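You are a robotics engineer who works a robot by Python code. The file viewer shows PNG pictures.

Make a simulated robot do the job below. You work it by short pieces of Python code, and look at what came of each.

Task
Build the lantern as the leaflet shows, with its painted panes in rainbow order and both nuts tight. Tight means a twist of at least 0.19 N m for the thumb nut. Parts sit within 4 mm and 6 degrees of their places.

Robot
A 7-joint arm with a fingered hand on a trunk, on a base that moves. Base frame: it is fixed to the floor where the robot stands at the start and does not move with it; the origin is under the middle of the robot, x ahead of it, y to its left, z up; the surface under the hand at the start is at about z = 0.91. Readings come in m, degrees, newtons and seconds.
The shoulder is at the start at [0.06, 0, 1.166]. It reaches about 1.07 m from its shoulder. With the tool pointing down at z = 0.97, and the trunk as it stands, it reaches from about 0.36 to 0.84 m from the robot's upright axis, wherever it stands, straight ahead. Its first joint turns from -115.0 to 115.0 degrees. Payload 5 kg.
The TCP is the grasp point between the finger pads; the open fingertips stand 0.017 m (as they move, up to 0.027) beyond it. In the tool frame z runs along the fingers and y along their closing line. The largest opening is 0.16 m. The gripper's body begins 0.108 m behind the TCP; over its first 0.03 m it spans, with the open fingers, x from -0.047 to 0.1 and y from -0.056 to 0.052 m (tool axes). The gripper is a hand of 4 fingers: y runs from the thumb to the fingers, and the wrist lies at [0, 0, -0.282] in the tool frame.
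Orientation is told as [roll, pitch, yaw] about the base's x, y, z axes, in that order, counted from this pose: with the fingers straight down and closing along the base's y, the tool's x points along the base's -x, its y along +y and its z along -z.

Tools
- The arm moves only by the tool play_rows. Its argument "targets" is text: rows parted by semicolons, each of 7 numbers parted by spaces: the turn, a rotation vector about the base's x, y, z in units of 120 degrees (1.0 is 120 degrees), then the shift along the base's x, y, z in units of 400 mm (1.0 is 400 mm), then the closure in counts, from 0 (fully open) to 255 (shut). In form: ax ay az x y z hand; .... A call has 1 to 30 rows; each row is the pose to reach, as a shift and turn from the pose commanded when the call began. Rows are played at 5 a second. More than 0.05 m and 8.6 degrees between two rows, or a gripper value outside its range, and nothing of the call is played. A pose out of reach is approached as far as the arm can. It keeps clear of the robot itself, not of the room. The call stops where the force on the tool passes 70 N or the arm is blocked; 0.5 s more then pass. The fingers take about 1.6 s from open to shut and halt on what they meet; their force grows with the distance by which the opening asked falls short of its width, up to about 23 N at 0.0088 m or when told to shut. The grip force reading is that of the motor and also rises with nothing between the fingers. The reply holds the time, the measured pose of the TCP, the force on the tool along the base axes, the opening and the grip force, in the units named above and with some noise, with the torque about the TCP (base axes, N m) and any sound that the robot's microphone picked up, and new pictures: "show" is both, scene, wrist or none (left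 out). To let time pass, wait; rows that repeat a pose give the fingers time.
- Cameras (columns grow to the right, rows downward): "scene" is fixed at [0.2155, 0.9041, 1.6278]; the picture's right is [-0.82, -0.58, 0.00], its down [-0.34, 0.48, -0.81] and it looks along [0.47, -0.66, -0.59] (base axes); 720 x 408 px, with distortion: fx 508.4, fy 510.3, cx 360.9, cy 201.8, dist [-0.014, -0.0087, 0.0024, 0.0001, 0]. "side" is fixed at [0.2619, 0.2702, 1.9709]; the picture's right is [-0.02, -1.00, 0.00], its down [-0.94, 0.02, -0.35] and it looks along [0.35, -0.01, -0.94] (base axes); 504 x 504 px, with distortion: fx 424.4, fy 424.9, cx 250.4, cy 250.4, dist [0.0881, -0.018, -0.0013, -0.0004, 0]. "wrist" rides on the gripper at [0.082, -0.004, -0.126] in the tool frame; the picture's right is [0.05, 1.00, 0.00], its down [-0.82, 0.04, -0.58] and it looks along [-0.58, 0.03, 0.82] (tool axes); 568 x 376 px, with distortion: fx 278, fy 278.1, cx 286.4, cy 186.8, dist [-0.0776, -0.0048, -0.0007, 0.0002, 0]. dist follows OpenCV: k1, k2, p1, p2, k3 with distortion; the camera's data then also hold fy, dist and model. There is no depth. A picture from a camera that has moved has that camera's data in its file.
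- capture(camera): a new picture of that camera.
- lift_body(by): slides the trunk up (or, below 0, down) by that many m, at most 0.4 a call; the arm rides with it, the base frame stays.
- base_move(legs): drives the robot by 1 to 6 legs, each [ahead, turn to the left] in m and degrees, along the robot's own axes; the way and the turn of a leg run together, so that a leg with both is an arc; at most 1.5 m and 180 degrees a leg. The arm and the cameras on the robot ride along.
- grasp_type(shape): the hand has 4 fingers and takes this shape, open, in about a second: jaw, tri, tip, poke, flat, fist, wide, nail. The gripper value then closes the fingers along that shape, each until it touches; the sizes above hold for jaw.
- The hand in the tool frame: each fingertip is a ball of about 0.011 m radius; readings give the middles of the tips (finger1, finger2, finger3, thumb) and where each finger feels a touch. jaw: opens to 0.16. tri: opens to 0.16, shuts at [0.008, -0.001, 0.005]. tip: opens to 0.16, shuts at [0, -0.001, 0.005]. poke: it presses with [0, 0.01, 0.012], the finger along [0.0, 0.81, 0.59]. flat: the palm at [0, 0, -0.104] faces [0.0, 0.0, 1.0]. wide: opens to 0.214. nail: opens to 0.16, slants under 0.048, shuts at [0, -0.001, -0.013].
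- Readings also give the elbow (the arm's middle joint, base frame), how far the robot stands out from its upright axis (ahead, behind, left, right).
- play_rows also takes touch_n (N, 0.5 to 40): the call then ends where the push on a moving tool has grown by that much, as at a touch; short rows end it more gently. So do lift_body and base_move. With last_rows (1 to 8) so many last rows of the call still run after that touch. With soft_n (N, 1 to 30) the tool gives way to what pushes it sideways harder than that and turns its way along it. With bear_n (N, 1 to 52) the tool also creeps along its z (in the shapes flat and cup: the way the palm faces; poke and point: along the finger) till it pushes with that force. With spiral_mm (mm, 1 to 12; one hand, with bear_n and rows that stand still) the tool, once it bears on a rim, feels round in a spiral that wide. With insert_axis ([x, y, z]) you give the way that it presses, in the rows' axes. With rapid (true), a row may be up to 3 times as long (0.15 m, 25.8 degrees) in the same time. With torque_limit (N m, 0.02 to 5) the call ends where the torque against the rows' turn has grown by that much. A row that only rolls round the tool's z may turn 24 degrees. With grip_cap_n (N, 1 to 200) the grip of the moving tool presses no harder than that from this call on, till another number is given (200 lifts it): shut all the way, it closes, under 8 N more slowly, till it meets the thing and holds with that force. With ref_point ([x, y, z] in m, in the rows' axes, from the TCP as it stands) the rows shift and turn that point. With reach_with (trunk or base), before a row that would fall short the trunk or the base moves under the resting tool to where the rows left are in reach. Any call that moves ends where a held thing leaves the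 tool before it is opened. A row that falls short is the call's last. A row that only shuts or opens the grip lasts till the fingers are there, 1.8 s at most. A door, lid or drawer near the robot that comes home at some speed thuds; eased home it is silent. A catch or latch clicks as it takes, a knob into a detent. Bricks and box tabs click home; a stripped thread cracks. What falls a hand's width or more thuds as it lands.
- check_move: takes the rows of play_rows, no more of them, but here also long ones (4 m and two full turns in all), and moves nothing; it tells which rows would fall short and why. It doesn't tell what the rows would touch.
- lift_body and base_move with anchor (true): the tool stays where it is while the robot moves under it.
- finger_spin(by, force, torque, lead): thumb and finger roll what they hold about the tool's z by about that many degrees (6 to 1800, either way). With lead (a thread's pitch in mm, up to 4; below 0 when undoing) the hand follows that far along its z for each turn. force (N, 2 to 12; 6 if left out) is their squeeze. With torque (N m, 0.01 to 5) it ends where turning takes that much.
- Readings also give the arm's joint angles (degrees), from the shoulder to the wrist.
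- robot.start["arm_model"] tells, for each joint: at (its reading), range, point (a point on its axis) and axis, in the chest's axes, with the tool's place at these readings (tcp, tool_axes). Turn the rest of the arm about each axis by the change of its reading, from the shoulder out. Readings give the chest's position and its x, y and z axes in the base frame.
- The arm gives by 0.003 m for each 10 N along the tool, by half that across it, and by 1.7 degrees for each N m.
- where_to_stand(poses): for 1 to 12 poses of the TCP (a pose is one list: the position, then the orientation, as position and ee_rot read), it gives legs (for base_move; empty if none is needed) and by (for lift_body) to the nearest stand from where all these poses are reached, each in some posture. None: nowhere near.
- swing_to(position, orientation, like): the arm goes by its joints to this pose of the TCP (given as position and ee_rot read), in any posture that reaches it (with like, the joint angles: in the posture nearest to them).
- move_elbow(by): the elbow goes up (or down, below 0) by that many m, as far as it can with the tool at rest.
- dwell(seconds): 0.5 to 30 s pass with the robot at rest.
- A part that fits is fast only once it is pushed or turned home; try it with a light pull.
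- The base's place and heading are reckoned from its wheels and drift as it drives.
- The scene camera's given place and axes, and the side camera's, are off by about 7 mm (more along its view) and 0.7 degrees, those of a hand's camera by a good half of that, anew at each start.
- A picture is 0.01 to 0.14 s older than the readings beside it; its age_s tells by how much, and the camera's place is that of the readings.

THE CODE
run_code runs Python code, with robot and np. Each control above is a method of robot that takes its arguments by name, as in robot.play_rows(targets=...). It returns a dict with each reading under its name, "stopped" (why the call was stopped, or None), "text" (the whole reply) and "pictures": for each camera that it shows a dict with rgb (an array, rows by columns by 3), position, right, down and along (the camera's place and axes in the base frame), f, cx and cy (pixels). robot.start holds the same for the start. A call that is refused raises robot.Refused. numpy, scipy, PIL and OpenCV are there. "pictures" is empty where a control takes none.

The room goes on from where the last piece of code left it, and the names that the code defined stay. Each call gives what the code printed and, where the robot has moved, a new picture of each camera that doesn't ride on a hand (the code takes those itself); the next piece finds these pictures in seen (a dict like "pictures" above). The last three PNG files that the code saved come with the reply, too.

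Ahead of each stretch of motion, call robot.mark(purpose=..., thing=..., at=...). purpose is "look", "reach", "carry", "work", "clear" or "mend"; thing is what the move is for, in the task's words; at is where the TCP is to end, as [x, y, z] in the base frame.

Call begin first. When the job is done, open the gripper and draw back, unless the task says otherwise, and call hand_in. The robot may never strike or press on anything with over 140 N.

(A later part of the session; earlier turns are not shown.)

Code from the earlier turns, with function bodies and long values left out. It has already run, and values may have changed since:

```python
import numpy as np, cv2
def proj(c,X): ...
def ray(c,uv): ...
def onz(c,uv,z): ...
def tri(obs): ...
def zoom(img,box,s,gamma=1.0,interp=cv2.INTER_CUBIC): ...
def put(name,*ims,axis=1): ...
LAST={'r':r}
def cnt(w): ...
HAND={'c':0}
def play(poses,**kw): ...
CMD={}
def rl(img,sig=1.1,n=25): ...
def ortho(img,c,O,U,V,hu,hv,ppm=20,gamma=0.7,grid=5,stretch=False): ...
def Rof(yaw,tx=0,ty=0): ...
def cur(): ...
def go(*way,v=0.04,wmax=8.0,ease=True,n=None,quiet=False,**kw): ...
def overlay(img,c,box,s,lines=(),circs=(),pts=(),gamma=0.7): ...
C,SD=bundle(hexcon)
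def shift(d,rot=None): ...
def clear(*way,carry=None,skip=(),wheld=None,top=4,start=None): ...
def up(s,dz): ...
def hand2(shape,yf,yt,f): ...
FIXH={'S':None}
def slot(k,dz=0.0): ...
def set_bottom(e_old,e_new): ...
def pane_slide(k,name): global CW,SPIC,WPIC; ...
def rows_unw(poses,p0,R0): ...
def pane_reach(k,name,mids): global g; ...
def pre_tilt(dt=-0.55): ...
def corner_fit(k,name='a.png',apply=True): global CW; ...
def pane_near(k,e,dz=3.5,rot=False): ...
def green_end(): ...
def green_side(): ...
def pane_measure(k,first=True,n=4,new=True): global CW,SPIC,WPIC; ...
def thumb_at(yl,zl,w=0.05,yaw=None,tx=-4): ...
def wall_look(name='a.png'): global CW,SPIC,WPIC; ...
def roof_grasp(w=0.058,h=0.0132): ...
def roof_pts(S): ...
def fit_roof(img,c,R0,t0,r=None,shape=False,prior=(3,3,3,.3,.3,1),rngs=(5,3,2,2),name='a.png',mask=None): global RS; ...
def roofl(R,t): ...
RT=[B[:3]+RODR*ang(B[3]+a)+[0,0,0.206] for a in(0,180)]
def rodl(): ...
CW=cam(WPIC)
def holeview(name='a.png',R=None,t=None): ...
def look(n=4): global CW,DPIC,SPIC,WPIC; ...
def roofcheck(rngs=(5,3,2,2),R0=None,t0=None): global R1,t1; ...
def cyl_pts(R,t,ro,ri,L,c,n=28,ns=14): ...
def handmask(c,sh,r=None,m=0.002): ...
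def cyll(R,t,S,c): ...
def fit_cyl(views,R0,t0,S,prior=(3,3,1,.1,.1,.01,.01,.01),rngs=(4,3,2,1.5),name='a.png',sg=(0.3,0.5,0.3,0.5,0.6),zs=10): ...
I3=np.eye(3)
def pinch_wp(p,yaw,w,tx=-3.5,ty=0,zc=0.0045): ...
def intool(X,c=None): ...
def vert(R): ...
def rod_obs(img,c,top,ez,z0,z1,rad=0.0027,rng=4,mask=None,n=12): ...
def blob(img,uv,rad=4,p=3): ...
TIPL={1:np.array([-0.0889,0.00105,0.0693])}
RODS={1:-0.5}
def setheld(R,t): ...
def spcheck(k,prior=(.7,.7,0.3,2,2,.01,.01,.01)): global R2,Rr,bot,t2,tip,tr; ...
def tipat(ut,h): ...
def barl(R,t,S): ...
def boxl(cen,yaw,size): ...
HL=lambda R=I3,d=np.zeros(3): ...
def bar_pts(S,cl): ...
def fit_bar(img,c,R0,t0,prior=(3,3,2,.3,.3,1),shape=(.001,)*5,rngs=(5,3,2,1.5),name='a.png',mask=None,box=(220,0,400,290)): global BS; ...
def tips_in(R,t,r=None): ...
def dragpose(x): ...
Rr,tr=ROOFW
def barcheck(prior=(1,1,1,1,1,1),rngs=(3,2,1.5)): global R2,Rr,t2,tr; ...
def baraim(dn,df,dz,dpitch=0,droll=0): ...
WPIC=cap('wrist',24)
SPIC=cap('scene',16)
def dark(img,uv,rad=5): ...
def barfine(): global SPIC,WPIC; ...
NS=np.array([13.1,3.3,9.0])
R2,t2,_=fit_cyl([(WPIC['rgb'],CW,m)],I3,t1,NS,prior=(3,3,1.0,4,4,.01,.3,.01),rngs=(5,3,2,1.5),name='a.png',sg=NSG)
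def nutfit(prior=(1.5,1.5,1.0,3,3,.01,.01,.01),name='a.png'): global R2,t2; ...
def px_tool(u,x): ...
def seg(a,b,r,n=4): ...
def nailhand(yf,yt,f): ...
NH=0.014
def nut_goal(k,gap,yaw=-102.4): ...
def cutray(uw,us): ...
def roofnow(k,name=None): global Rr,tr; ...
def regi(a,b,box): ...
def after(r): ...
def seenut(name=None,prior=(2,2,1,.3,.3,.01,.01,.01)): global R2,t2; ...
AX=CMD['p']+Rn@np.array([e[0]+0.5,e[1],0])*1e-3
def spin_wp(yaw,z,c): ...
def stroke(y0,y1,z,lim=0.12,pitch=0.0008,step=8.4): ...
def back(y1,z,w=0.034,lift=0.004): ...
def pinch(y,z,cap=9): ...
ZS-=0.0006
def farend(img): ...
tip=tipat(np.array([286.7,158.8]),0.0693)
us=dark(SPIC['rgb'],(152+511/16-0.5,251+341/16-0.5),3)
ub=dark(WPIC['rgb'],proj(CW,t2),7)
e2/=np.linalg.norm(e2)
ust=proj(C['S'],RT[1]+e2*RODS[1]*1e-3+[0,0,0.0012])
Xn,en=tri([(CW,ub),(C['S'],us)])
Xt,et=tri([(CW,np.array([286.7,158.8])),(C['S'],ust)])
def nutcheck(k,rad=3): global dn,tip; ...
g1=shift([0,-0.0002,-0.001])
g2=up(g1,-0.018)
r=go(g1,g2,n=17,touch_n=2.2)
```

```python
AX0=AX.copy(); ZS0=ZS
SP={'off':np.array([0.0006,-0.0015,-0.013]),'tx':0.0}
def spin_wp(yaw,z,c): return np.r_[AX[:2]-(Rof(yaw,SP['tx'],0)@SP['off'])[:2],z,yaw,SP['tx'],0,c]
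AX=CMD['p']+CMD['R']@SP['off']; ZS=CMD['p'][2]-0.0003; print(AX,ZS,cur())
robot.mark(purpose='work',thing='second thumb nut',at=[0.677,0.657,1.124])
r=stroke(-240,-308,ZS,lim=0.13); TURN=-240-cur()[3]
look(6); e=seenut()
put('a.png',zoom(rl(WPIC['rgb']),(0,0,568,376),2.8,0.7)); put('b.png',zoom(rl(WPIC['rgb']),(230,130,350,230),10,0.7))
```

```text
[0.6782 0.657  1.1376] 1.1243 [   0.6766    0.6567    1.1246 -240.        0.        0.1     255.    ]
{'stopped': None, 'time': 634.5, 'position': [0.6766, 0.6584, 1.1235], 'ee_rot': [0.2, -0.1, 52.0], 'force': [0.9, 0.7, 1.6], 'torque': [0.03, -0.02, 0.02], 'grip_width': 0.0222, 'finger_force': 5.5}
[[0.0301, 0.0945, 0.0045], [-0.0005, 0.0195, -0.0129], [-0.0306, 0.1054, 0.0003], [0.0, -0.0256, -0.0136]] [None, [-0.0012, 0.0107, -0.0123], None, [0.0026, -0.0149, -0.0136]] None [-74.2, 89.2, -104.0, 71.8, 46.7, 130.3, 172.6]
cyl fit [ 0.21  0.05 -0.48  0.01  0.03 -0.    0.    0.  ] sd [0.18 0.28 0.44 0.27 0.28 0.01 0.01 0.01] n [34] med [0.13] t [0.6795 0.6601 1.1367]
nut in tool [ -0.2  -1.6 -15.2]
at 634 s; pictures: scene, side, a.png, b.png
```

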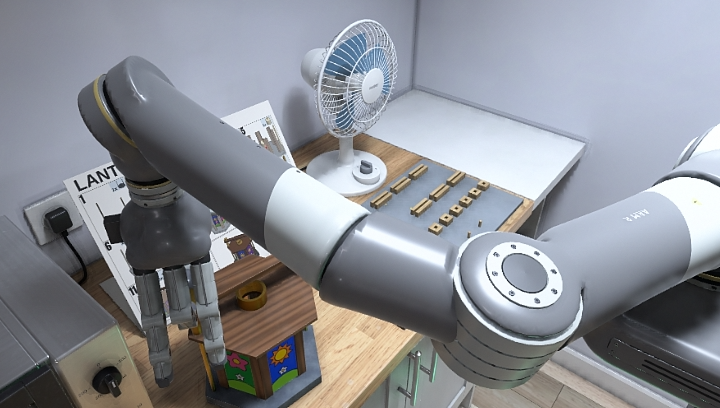

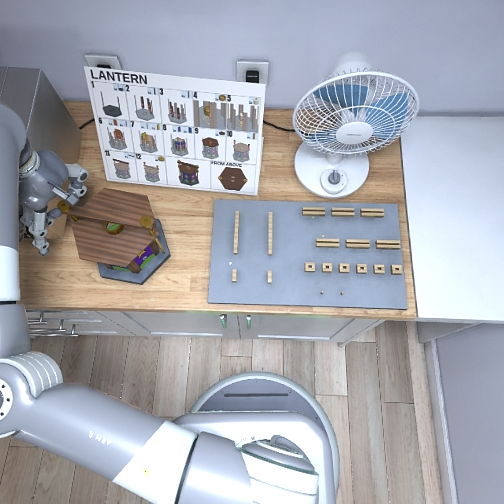

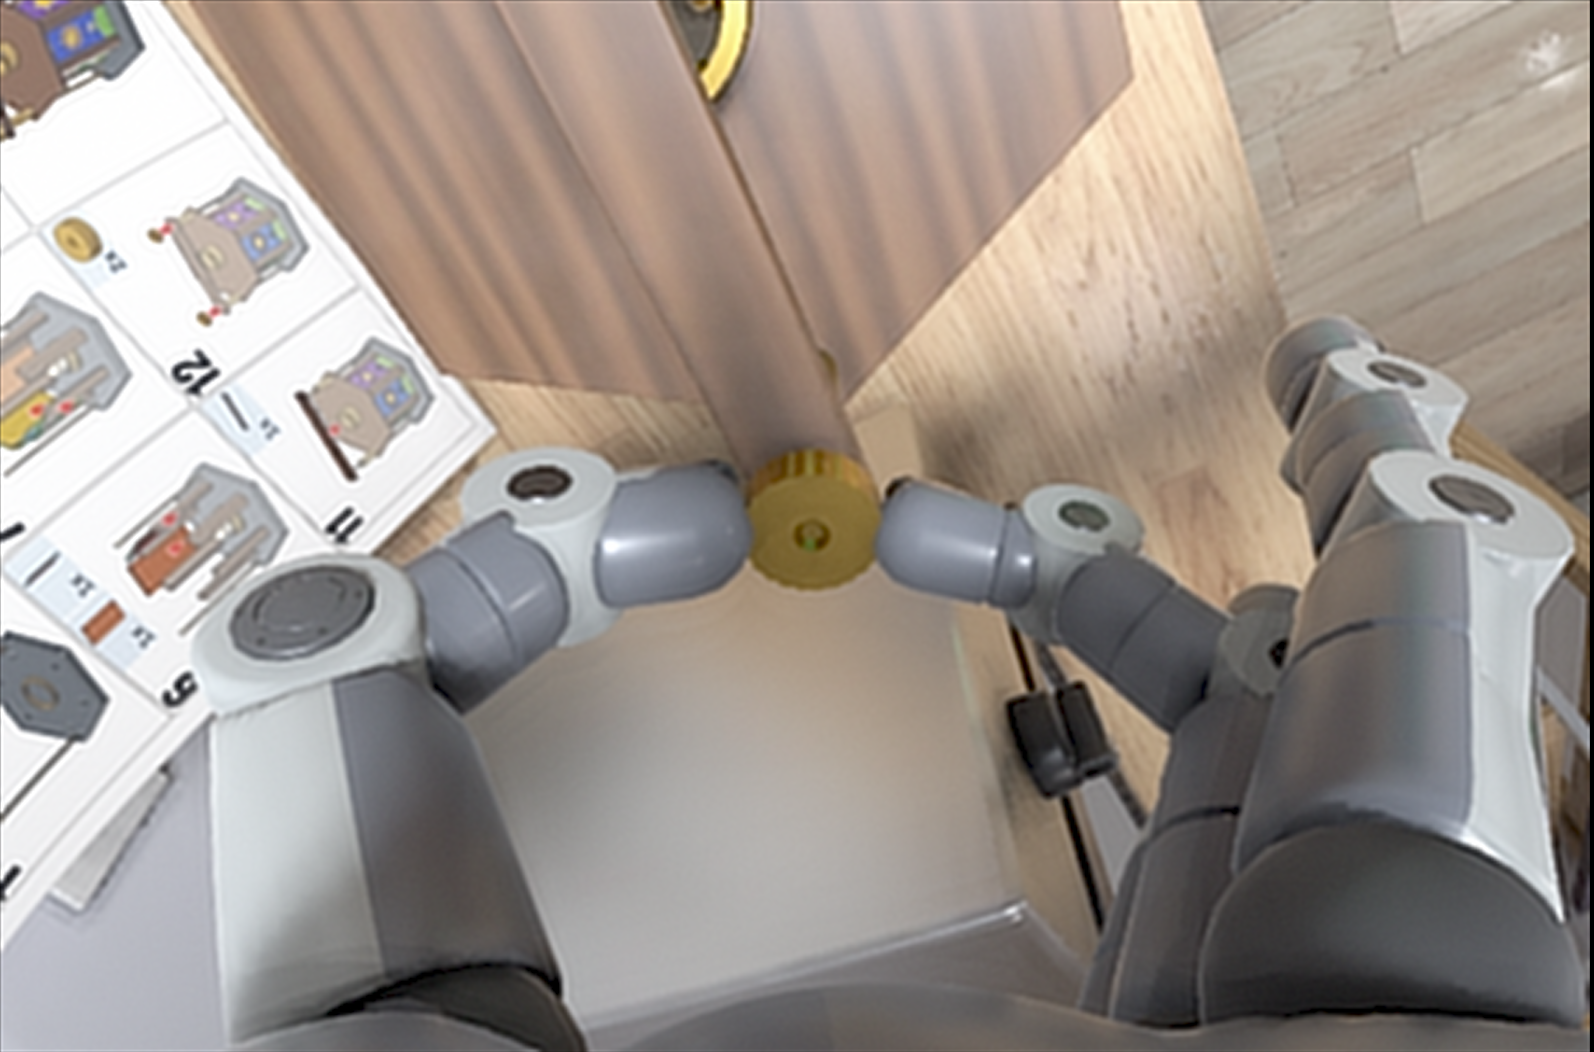

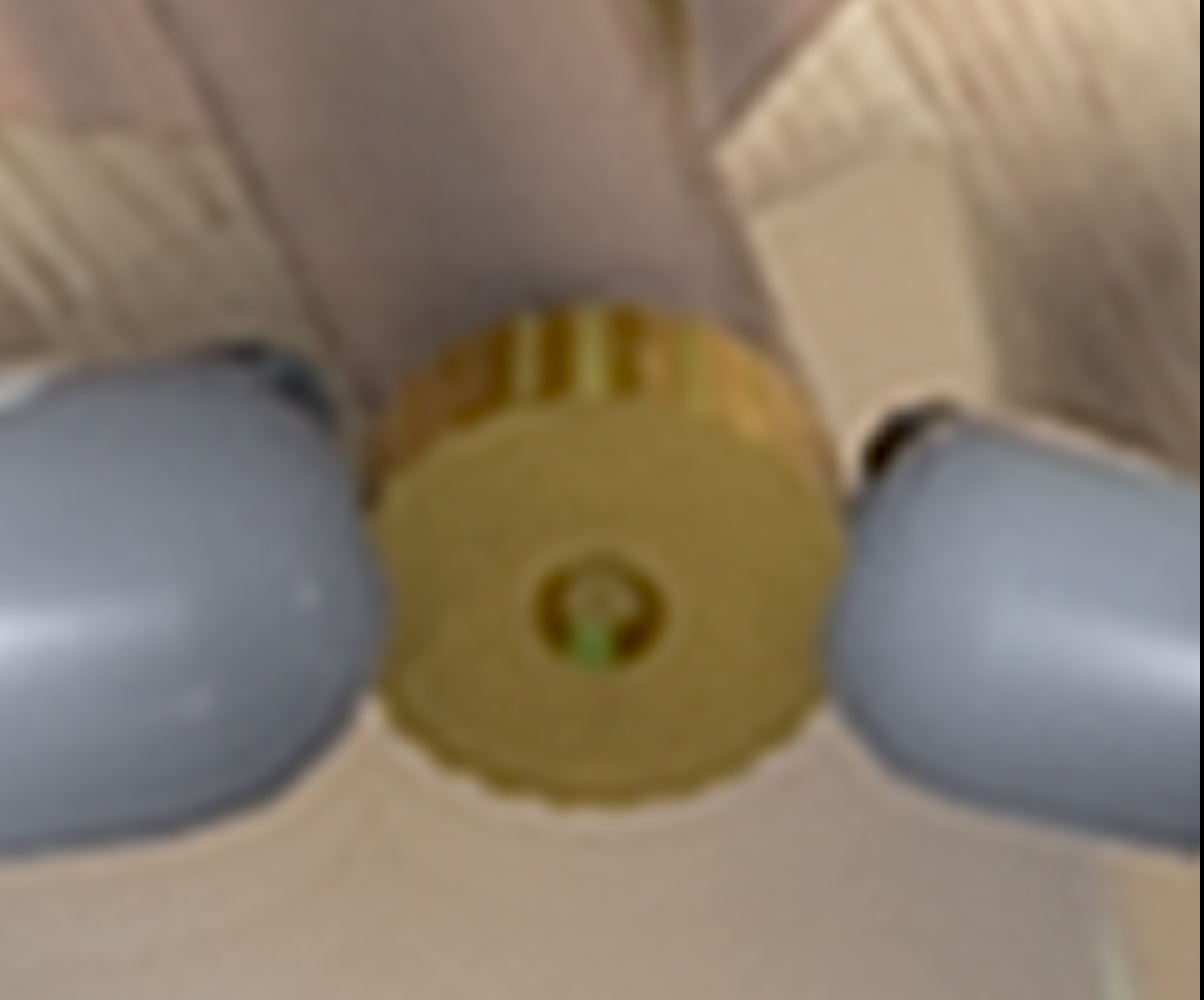

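```python
X,er=tri([(CW,np.array([1020/2.8,907/2.8])),(C['S'],np.array([115,322.]))]); print('oven corner',X.round(4),er.round(1), onz(CW,np.array([590/2.8,1018/2.8]),X[2]).round(4))
put('a.png',zoom(rl(SPIC['rgb']),(0,200,160,408),5,0.7))
SP['tx']=-3.0; SP['off']=np.array([0.0003,-0.0022,0.004])
ZT=1.1418
for nm,S in(('grip',np.concatenate([hand2('tip',20,24,1),hand2('tip',20,24,0),hand2('tip',20,24,.5)])),('open',hand2('tip',28,31,0))):
    FIXH['S']=S
    for y0,y1 in((-76,-84),(-84,-150),(-150,-240),(-240,-292)):
        print(nm,y0,y1,end=' '); clear(spin_wp(y1,ZT-0.0015,255),start=spin_wp(y0,ZT-0.0015,255),top=4,skip=('rod180',))
FIXH['S']=hand2('tip',91,93,0); print('wide',end=' '); clear(spin_wp(-100,1.15,0),start=spin_wp(-104,1.15,0),top=4,skip=('rod180',))
```

```text
oven corner [0.6859 0.7482 1.168 ] [ 0.2 -0.4 -0.6 -0.6] [0.8048 0.7385 1.168 ]
grip -76 -84 clear: hand-bar 0mm @0.00 [-2.0, -24.0, 7.0]; hand-sp180 12mm @0.00 [-2.0, -24.0, 7.0]; hand-oven 25mm @0.00 [28.0, 124.0, -11.0]; hand-roof 51mm @0.00 [-2.0, -24.0, 7.0]
grip -84 -150 clear: hand-bar -1mm @0.97 [-2.0, -24.0, 7.0]; hand-sp180 12mm @0.00 [-2.0, -24.0, 7.0]; hand-oven 40mm @0.97 [11.0, -65.0, -41.0]; hand-chim 43mm @0.97 [-32.0, 96.0, 8.0]
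grip -150 -240 clear: hand-bar -1mm @0.98 [-2.0, -24.0, 7.0]; hand-sp180 13mm @0.98 [-2.0, -24.0, 7.0]; hand-oven 25mm @0.49 [-15.0, -69.0, -45.0]; hand-nut0 31mm @0.29 [-32.0, 124.0, -11.0]
grip -240 -292 clear: hand-bar -1mm @0.00 [-2.0, -24.0, 7.0]; hand-sp180 12mm @0.96 [-2.0, -24.0, 7.0]; hand-oven 45mm @0.00 [-15.0, -69.0, -45.0]; hand-chim 50mm @0.00 [28.0, 96.0, 8.0]
open -76 -84 clear: hand-bar 5mm @0.00 [-2.0, -31.0, 7.0]; hand-sp180 16mm @0.00 [-2.0, -31.0, 7.0]; hand-oven 25mm @0.00 [28.0, 124.0, -11.0]; hand-roof 50mm @0.00 [-2.0, -31.0, 7.0]
open -84 -150 clear: hand-bar 3mm @0.97 [-2.0, -31.0, 7.0]; hand-sp180 16mm @0.00 [-2.0, -31.0, 7.0]; hand-oven 40mm @0.97 [11.0, -69.0, -43.0]; hand-roof 50mm @0.00 [-2.0, -31.0, 7.0]
open -150 -240 clear: hand-bar 1mm @0.58 [-2.0, 28.0, 8.0]; hand-sp180 17mm @0.98 [-2.0, -31.0, 7.0]; hand-oven 24mm @0.47 [-15.0, -73.0, -48.0]; hand-nut0 31mm @0.29 [-32.0, 124.0, -11.0]
open -240 -292 clear: hand-bar 3mm @0.00 [-2.0, -31.0, 7.0]; hand-sp180 16mm @0.96 [-2.0, -31.0, 7.0]; hand-oven 44mm @0.00 [-15.0, -73.0, -48.0]; hand-roof 50mm @0.46 [-2.0, -31.0, 7.0]
wide clear: hand-roof 59mm @0.50 [-2.0, -93.0, 7.0]; hand-bar 68mm @0.50 [-2.0, -93.0, 7.0]; hand-oven 70mm @0.50 [37.0, 102.0, -26.0]; hand-sp180 75mm @0.50 [-2.0, -93.0, 7.0]
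at 634 s; pictures: a.png
```

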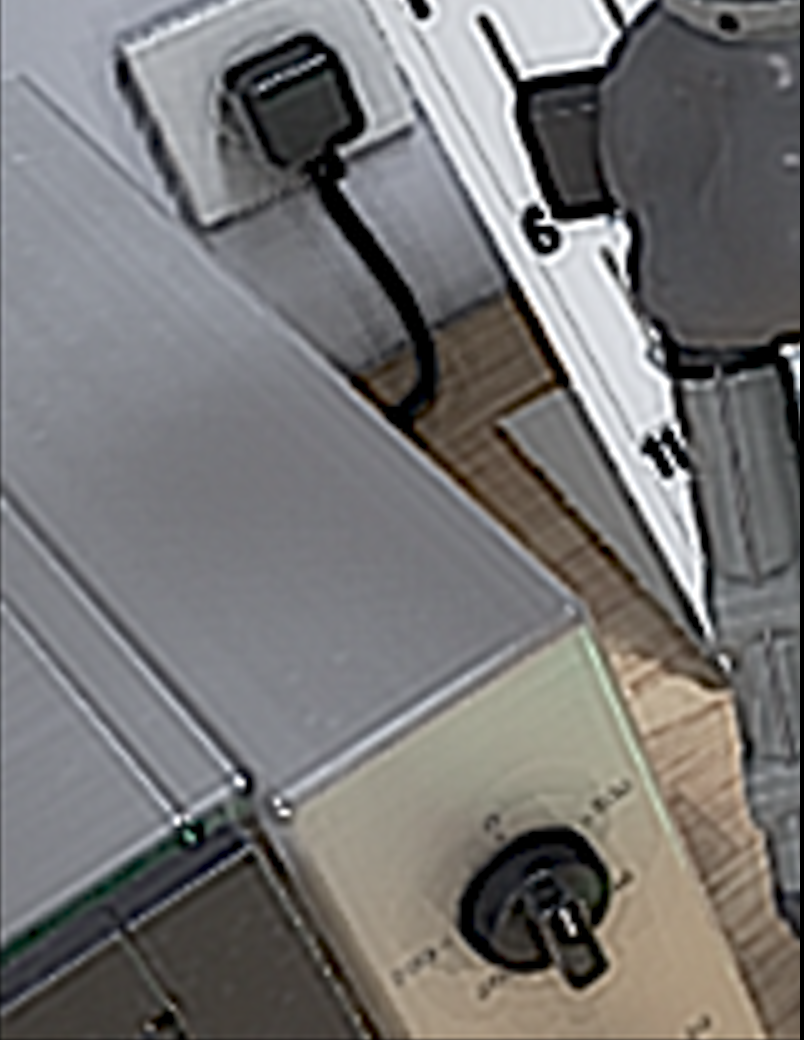

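```python
c34=cnt(0.034); s0=cur(); s0[6]=c34
SPn=dict(SP)
def wp_t(yaw,z,c,f):
    SP['tx']=-3.0*f; w=spin_wp(yaw,z,c); SP['tx']=-3.0; return w
ys=np.linspace(s0[3],-100,20)[1:]
way=[wp_t(y,s0[2]+(1.154-s0[2])*min(1,(i+1)/5),c34,(i+1)/len(ys)) for i,y in enumerate(ys)]
FIXH['S']=nailhand(27,30,0); clear(*way,start=s0,top=4,skip=('rod180',))
r=play([(CMD['p'],CMD['R'],c34)],grip_cap_n=200); print(r['grip_width'],r.get('touch'))
if r['grip_width']>0.029:
    r=go(*way,wmax=11.5,rapid=True); print(r['joint angles'])
    r=robot.grasp_type(shape='tip'); LAST['r']=r; HAND['c']=0; print(r['grip_width'],r['fingertips'],r['stopped'])
    w1=spin_wp(-90,1.150,cnt(0.075)); w2=spin_wp(-82,ZT+0.001,cnt(0.037))
    r=go(w1,w2,n=7); print(r['fingertips'],r.get('touch'))
    look(8); roofnow(1); tip=Rr@TIPL[1]+tr; print('tip in tool',intool(tip).round(1)); setheld(I3,tip+[0,0,0.001]); e=seenut('b.png')
put('a.png',zoom(rl(WPIC['rgb']),(0,0,568,376),2.8,0.7))
```

```text
clear: hand-bar 7mm @0.00 [-2.0, 27.0, -9.0]; hand-sp180 19mm @0.00 [-2.0, -30.0, -11.0]; hand-oven 24mm @0.58 [-2.0, -61.0, -30.0]; hand-nut0 38mm @0.61 [-32.0, 124.0, -11.0]
0.0343 None
{'stopped': None, 'time': 640.5, 'position': [0.6802, 0.6574, 1.1543], 'ee_rot': [2.9, 0.0, -100.2], 'force': [0.1, 0.7, -0.6], 'torque': [-0.01, -0.02, 0.03], 'grip_width': 0.0341, 'finger_force': 0.1}
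[-70.4, 55.1, -57.6, 72.7, 19.2, 86.5, -1.7]
0.1593 [[0.0301, 0.1246, -0.015], [-0.0001, 0.0893, 0.0069], [-0.03, 0.124, -0.0139], [0.0, -0.0879, 0.0055]] None
{'stopped': None, 'time': 643.3, 'position': [0.6795, 0.6556, 1.1426], 'ee_rot': [3.0, -0.2, -82.3], 'force': [0.1, 0.4, -0.4], 'torque': [0.01, 0.01, -0.01], 'grip_width': 0.0721, 'finger_force': 0.0}
[[0.0303, 0.1233, -0.0132], [0.0001, 0.0392, 0.0077], [-0.0296, 0.1198, -0.0103], [0.0004, -0.056, 0.004]] None
roof fit [ 0.58  1.    0.48 -0.2   0.29 -0.12  0.   -0.   -0.    0.    0.  ] sd [0.11 0.08 0.16 0.12 0.1  0.11] n 66 med 0.11
roof [ -0.12  -1.2  138.48  -0.2    0.29  -0.12]
tip in tool [ 1.3 -1.2  2.6]
cyl fit [-0.73 -0.77 -0.93  0.18  0.13 -0.   -0.    0.  ] sd [0.09 0.28 0.44 0.28 0.28 0.01 0.01 0.01] n [35] med [0.18] t [0.6774 0.6549 1.1372]
nut in tool [ 0.7 -2.   2.5]
at 644 s; pictures: scene, side, b.png, a.png
```

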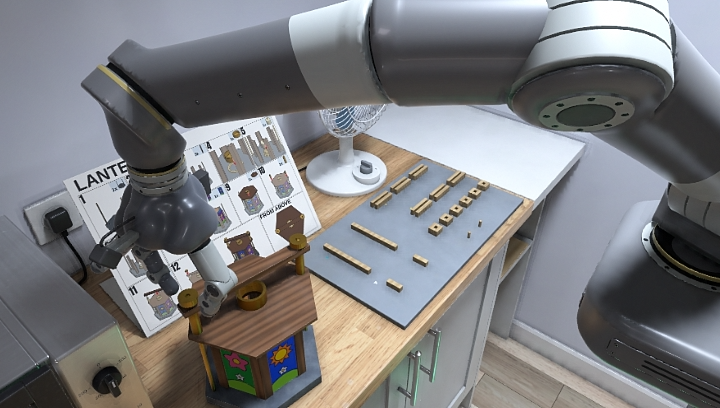

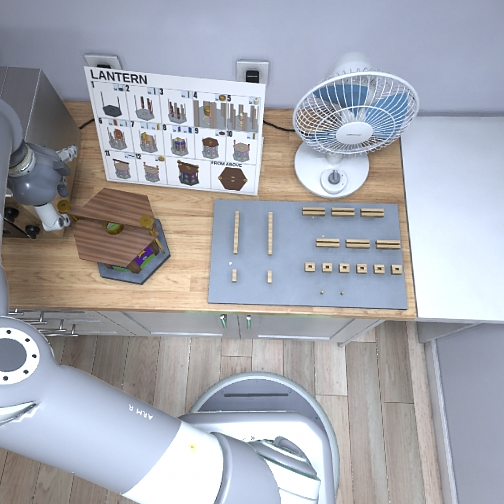

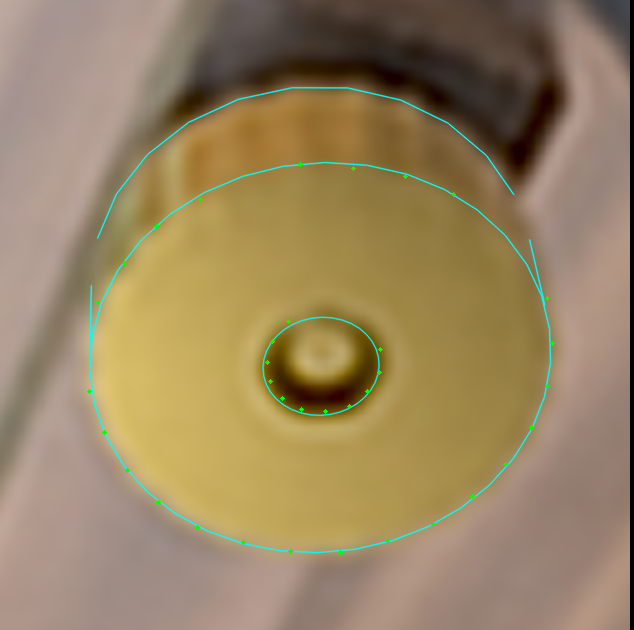

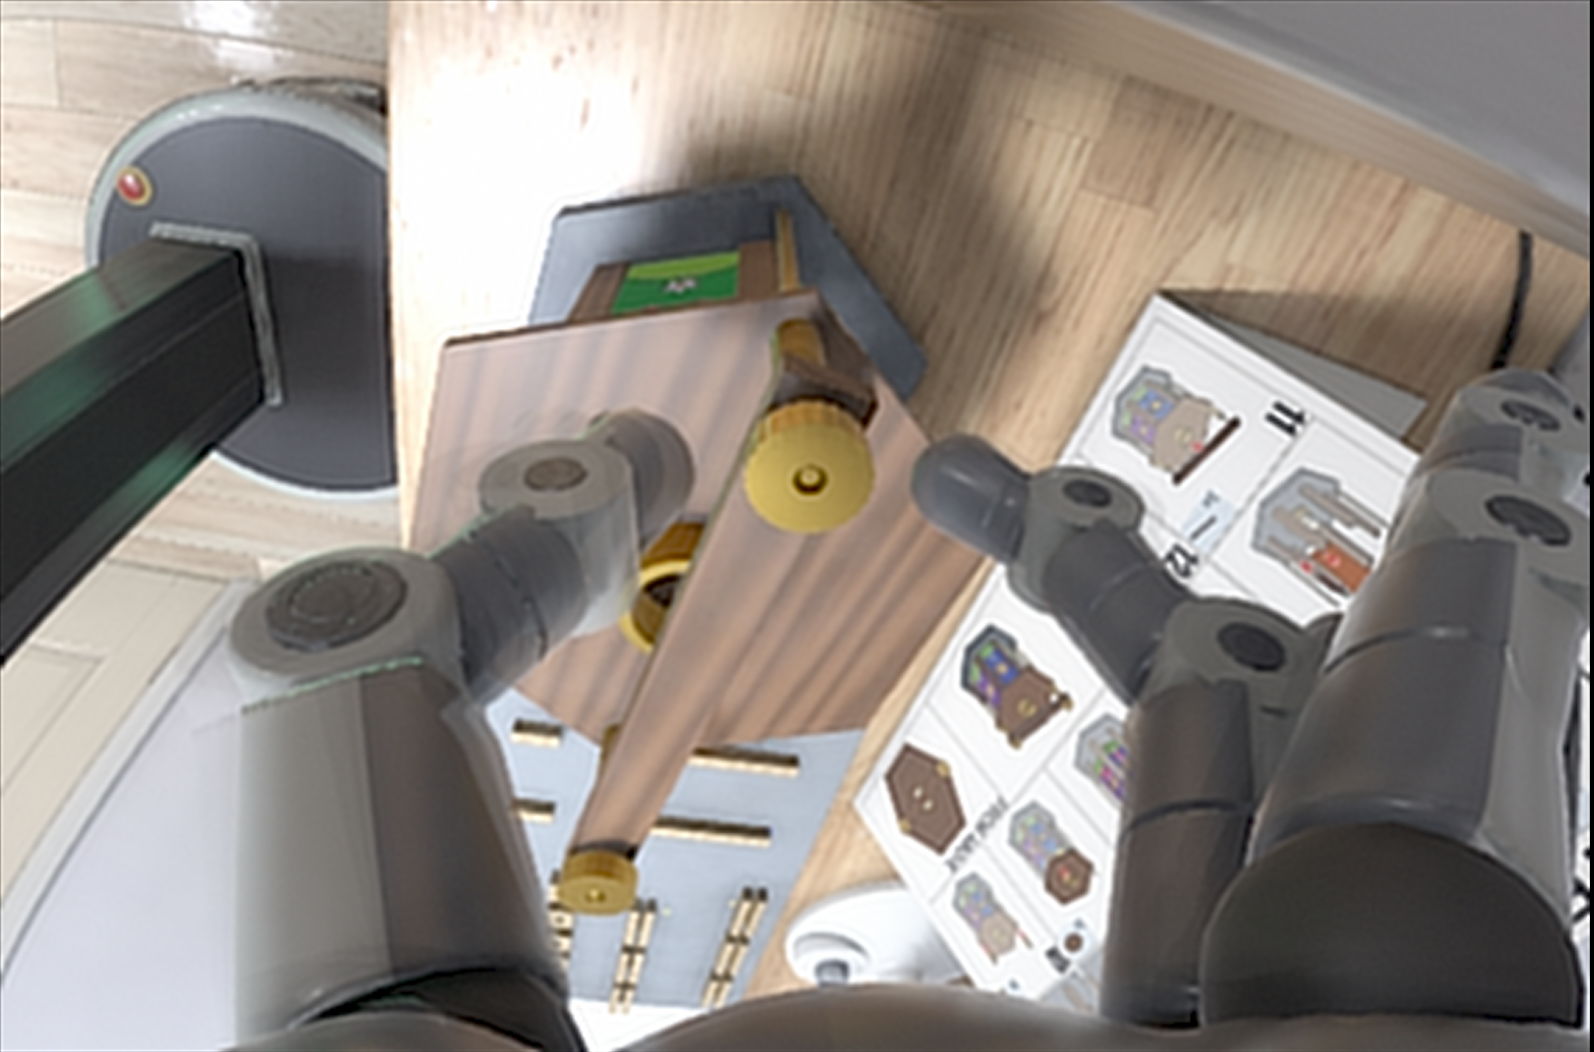

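```python
ZS=1.1416; AX[:2]+=(CMD['R']@np.array([0.4,0.2,0])*1e-3)[:2]
r=pinch(-82,ZS,8); look(3); e=seenut()
tc=r.get('touch')
if tc and tc[1] and tc[3] and e[2]<2.8:
    r=stroke(-82,-290,ZS,lim=0.13); TURN+=-82-cur()[3]; look(6); e=seenut(); print(TURN)
put('a.png',zoom(rl(WPIC['rgb']),(190,90,390,240),8,0.7))
```

```text
{'stopped': None, 'time': 645.0, 'position': [0.6798, 0.6575, 1.1423], 'ee_rot': [3.0, -0.2, -82.4], 'force': [0.3, -0.1, -0.2], 'torque': [0.01, 0.02, -0.01], 'grip_width': 0.0217, 'finger_force': 7.8}
[[0.0296, 0.1219, -0.0116], [0.0002, 0.0193, 0.0066], [-0.03, 0.1243, -0.0134], [-0.0004, -0.0264, 0.0046]] [None, [-0.0003, 0.0113, 0.0063], None, [0.0021, -0.0157, 0.0044]]
cyl fit [-0.05 -0.65  0.18 -0.01 -0.03  0.   -0.    0.  ] sd [0.11 0.32 0.51 0.28 0.28 0.01 0.01 0.01] n [30] med [0.18] t [0.6775 0.6548 1.1369]
nut in tool [ 0.  -2.1  2.3]
{'stopped': None, 'time': 650.4, 'position': [0.6747, 0.6595, 1.1417], 'ee_rot': [2.9, 0.2, 69.7], 'force': [-1.3, 0.8, -1.0], 'torque': [0.01, 0.05, 0.04], 'grip_width': 0.0215, 'finger_force': 7.9}
[[0.0291, 0.1074, -0.0009], [-0.0001, 0.0167, 0.0059], [-0.0297, 0.0966, 0.0041], [0.0003, -0.0263, 0.003]] [None, [-0.0007, 0.0097, 0.0063], None, [0.0022, -0.0146, 0.0038]] None [-72.7, 83.2, -98.3, 68.6, 41.1, 129.3, 156.2]
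cyl fit [ 0.64 -0.31  0.29  0.02  0.07  0.    0.    0.  ] sd [0.11 0.32 0.52 0.28 0.29 0.01 0.01 0.01] n [31] med [0.12] t [0.6781 0.6589 1.1348]
nut in tool [ 0.1 -2.8  2. ]
276.0
at 650 s; pictures: scene, side, a.png
```

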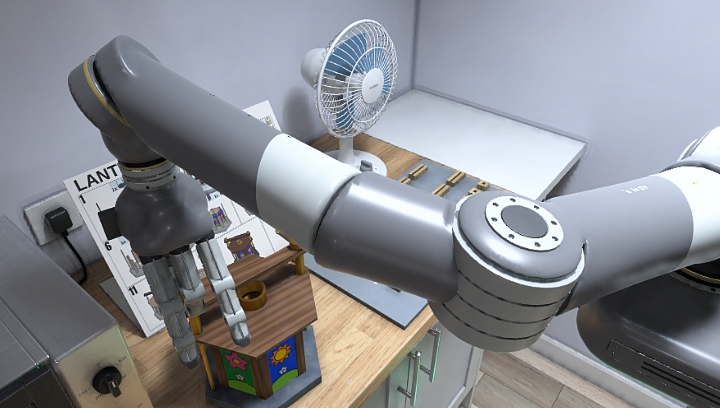

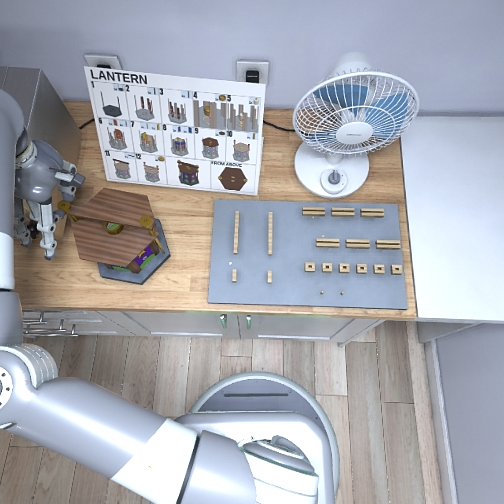

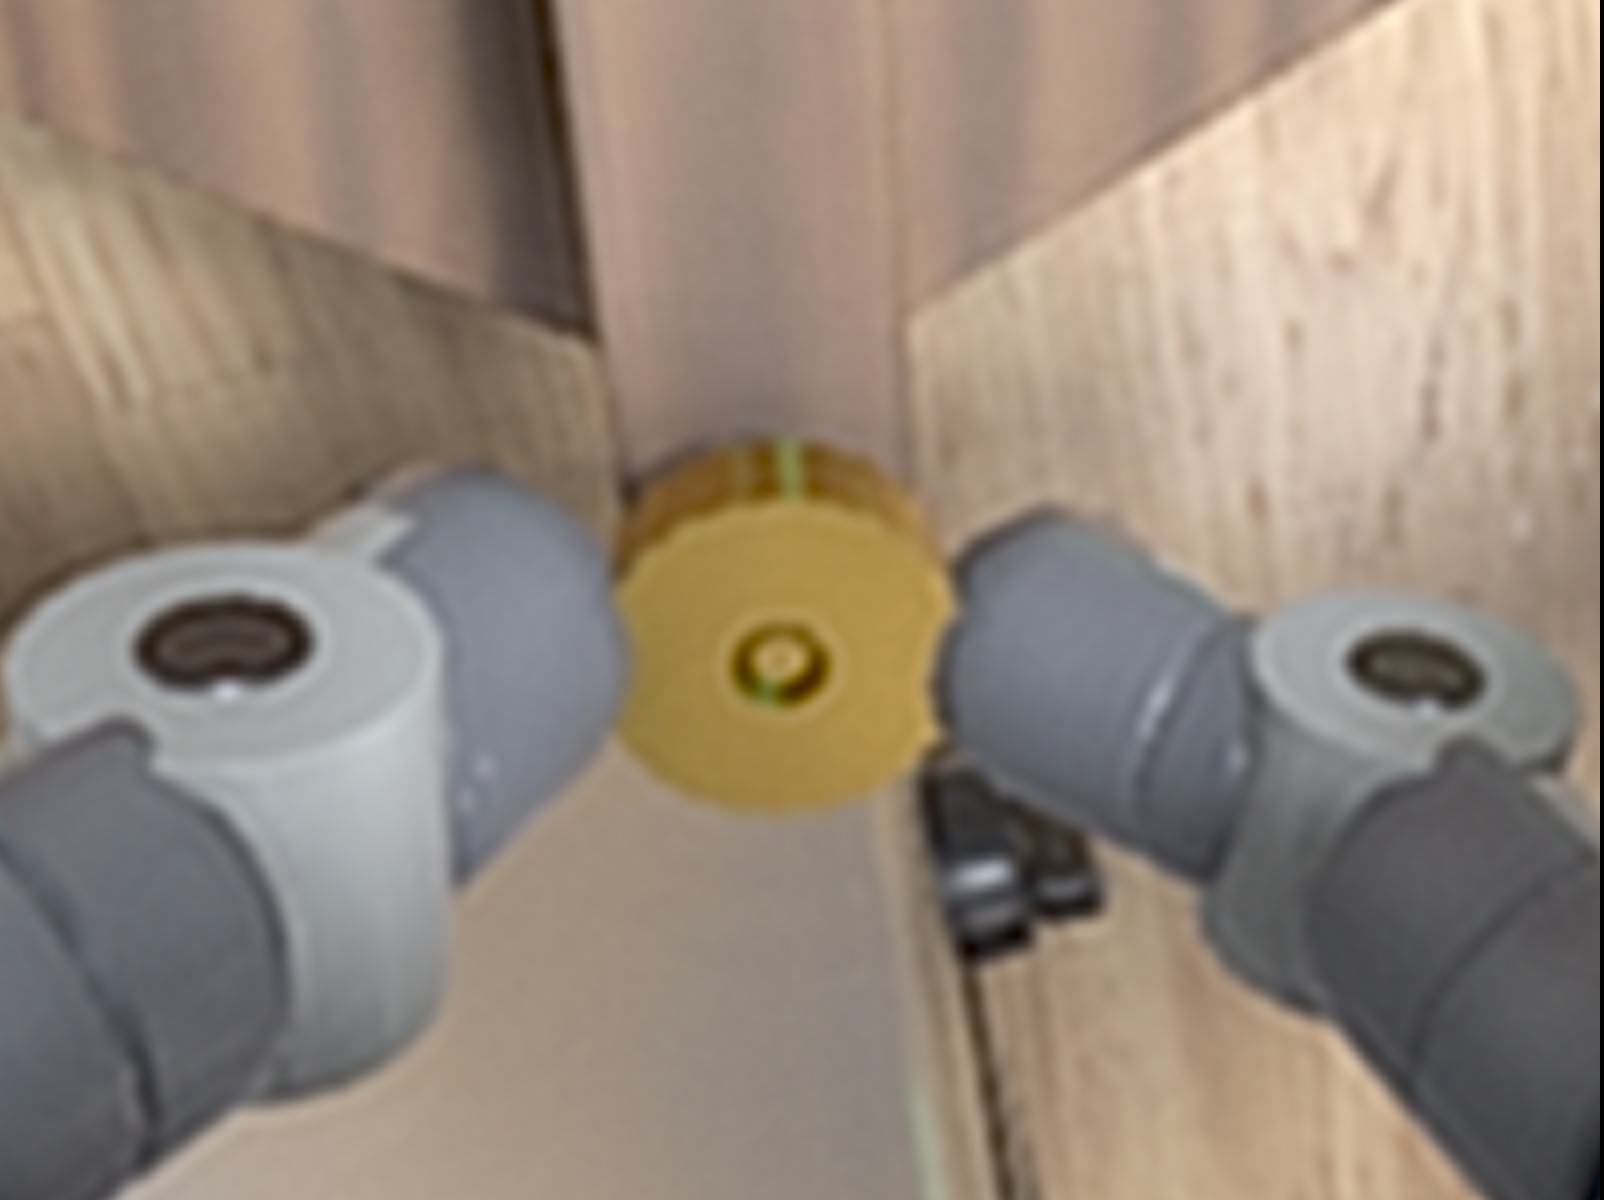

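```python
def cycle(dz,lim=0.13,y0=-81,y1=-292,cap=8):
    global ZS,TURN,e,r
    ZS-=dz; r=back(y0,ZS)
    if r['stopped'] or r['grip_width']<0.029: return False
    look(3); e=seenut()
    if not(abs(e[0])<2.2 and abs(e[1]+2)<2.3 and 0<e[2]<4.2): print('off'); return False
    r=pinch(y0,ZS,cap); tc=r.get('touch')
    if not(tc and tc[1] and tc[3]): print('no grip'); return False
    r=stroke(y0,y1,ZS,lim=lim,pitch=0.0005); TURN+=y0-cur()[3]; look(5); e=seenut(); print('TURN',round(TURN)); return not r['stopped']
ims=[]
for i in range(2):
    ok=cycle(0.0003); ims.append(zoom(rl(WPIC['rgb']),(240,130,335,210),9,0.7))
    if not ok: break
put('a.png',*ims)
```

```text
back None [0.6793, 0.6568, 1.1407] [3.0, 0.0, -81.2] None
cyl fit [-0.15  0.79  0.61  0.06  0.09  0.   -0.    0.  ] sd [0.09 0.28 0.44 0.28 0.28 0.01 0.01 0.01] n [37] med [0.17] t [0.6768 0.6557 1.1366]
nut in tool [ 0.9 -2.8  1.4]
{'stopped': None, 'time': 658.2, 'position': [0.679, 0.6573, 1.1405], 'ee_rot': [2.8, -0.1, -81.4], 'force': [-1.5, -1.5, 1.1], 'torque': [0.01, 0.01, -0.03], 'grip_width': 0.0218, 'finger_force': 7.8}
[[0.03, 0.1034, 0.0009], [-0.001, 0.0177, 0.0056], [-0.0303, 0.1061, -0.0003], [0.0005, -0.0258, 0.004]] [None, [0.0021, 0.0094, 0.0062], None, [0.0006, -0.0156, 0.0051]]
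{'stopped': None, 'time': 663.9, 'position': [0.6751, 0.6582, 1.1408], 'ee_rot': [3.3, 0.2, 67.7], 'force': [-0.5, -1.8, 0.9], 'torque': [0.04, 0.0, 0.03], 'grip_width': 0.0207, 'finger_force': 4.3}
[[0.0303, 0.0952, 0.0049], [-0.001, 0.0177, 0.0056], [-0.0297, 0.1002, 0.0033], [-0.0001, -0.0247, 0.0034]] [None, [0.0008, 0.0101, 0.0057], None, [0.0004, -0.0141, 0.0058]] None [-72.5, 83.8, -98.6, 68.8, 41.7, 129.7, 157.8]
cyl fit [-0.21  1.27  0.02 -0.03  0.08 -0.    0.    0.  ] sd [0.12 0.32 0.51 0.28 0.29 0.01 0.01 0.01] n [31] med [0.09] t [0.6768 0.6589 1.1364]
nut in tool [-0.2 -2.1  1.4]
TURN 487
back None [0.6804, 0.6582, 1.1417] [3.1, 0.1, -80.9] None
cyl fit [-1.67  0.24 -0.61  0.1   0.03 -0.    0.    0.  ] sd [0.1  0.29 0.45 0.28 0.28 0.01 0.01 0.01] n [35] med [0.14] t [0.6779 0.6554 1.136 ]
nut in tool [ 0.3 -3.8  1.9]
{'stopped': None, 'time': 672.2, 'position': [0.6814, 0.6581, 1.1411], 'ee_rot': [3.0, 0.1, -80.9], 'force': [-0.5, 0.2, 0.3], 'torque': [0.0, -0.02, 0.03], 'grip_width': 0.0216, 'finger_force': 8.0}
[[0.0296, 0.1021, 0.0016], [0.0003, 0.0171, 0.0055], [-0.0299, 0.1012, 0.0025], [-0.0002, -0.0265, 0.004]] [None, [-0.0008, 0.0085, 0.0061], None, [0.0025, -0.0162, 0.0038]]
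{'stopped': None, 'time': 677.8, 'position': [0.6756, 0.6597, 1.1395], 'ee_rot': [3.1, 0.3, 67.7], 'force': [-3.3, -0.3, -0.1], 'torque': [-0.02, 0.03, 0.0], 'grip_width': 0.021, 'finger_force': 8.2}
[[0.0295, 0.0941, 0.0044], [0.0003, 0.0171, 0.0055], [-0.0307, 0.0947, 0.0033], [0.0, -0.0246, 0.0018]] [None, [-0.0011, 0.0097, 0.0062], None, [0.0009, -0.0148, 0.003]] None [-72.5, 84.2, -99.0, 68.4, 41.8, 130.2, 157.7]
cyl fit [-0.86 -0.02 -0.43 -0.13 -0.01 -0.   -0.    0.  ] sd [0.12 0.32 0.53 0.28 0.29 0.01 0.01 0.01] n [27] med [0.12] t [0.6776 0.6597 1.1362]
nut in tool [ 0.6 -3.   2.4]
TURN 698
at 678 s; pictures: scene, side, a.png
```

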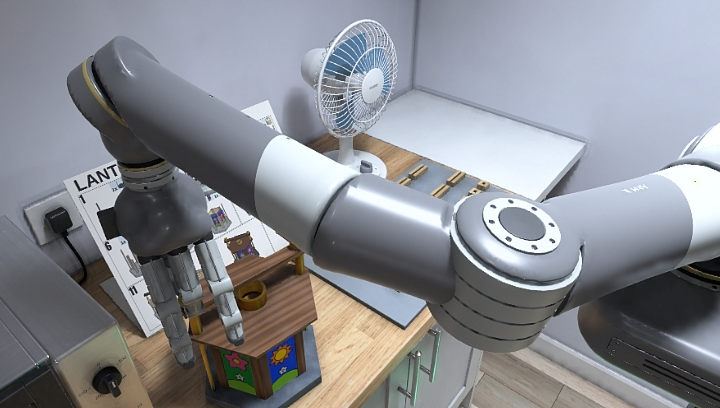

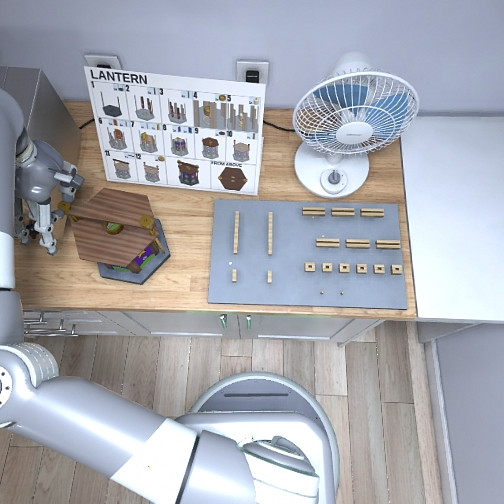

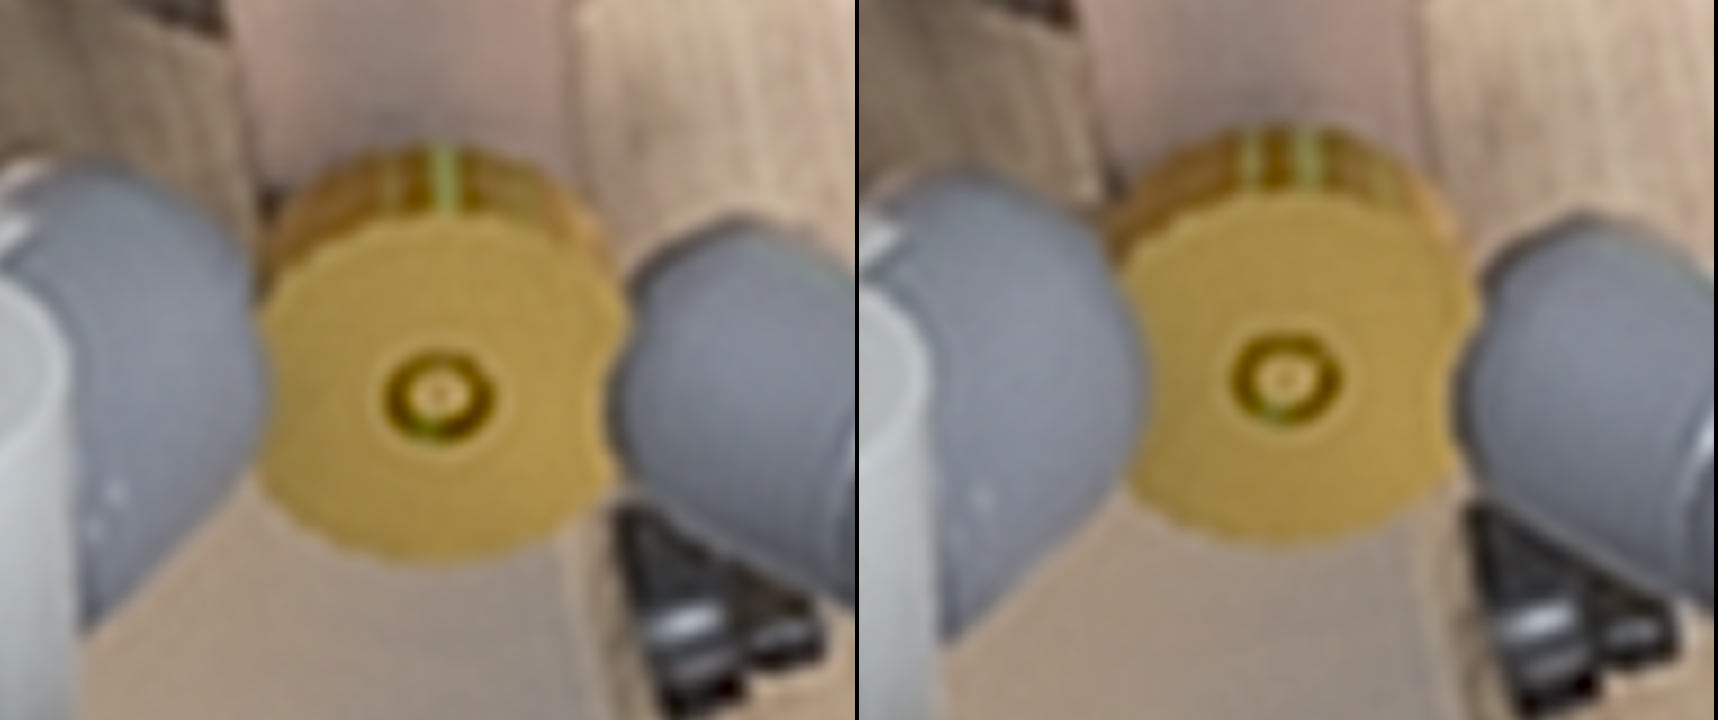

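```python
SP['off'][1]=-0.0027
ims=[]
for dz in(0.0005,0.0004,0.0003):
    ok=cycle(dz); ims.append(zoom(rl(WPIC['rgb']),(245,130,330,210),7,0.7))
    if not ok: break
put('a.png',*ims)
```

```text
back None [0.6803, 0.6577, 1.1412] [2.9, 0.0, -81.0] None
cyl fit [-0.57 -0.26  0.42 -0.02  0.1   0.    0.    0.  ] sd [0.11 0.29 0.46 0.28 0.28 0.01 0.01 0.01] n [37] med [0.17] t [0.6784 0.6544 1.1364]
nut in tool [ 0.5 -3.6  2. ]
{'stopped': None, 'time': 685.8, 'position': [0.68, 0.6578, 1.1407], 'ee_rot': [3.0, 0.0, -81.3], 'force': [0.3, 0.2, 0.1], 'torque': [-0.02, -0.03, 0.0], 'grip_width': 0.021, 'finger_force': 7.4}
[[0.0298, 0.1046, -0.0002], [0.0002, 0.0173, 0.006], [-0.0302, 0.1055, -0.0004], [0.0002, -0.0265, 0.0044]] [None, [-0.0004, 0.0103, 0.0057], None, [-0.0004, -0.0158, 0.0046]]
{'stopped': None, 'time': 691.5, 'position': [0.6743, 0.6581, 1.1408], 'ee_rot': [2.9, 0.0, 67.5], 'force': [-3.2, -2.8, 0.8], 'torque': [0.0, 0.03, 0.01], 'grip_width': 0.0175, 'finger_force': 7.7}
[[0.0295, 0.094, 0.0038], [-0.0001, 0.0144, 0.0063], [-0.0309, 0.0951, 0.0062], [0.0002, -0.0219, 0.0029]] [None, [0.0004, 0.009, 0.0062], None, [-0.0005, -0.0147, 0.0033]] None [-73.0, 83.9, -98.7, 69.4, 42.0, 129.2, 158.1]
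cyl fit [-0.49  1.42 -0.75 -0.07  0.04 -0.   -0.    0.  ] sd [0.13 0.35 0.56 0.28 0.29 0.01 0.01 0.01] n [27] med [0.18] t [0.6774 0.6608 1.1347]
nut in tool [-0.7 -2.6  2.8]
TURN 909
back None [0.6805, 0.6561, 1.1408] [3.0, -0.2, -81.1] None
cyl fit [-2.27  1.14  0.5  -0.03 -0.01  0.    0.    0.  ] sd [0.1  0.27 0.45 0.28 0.28 0.01 0.01 0.01] n [37] med [0.13] t [0.6764 0.6548 1.1358]
nut in tool [ 0.8 -4.7  2.1]
off
at 698 s; pictures: scene, side, a.png
```

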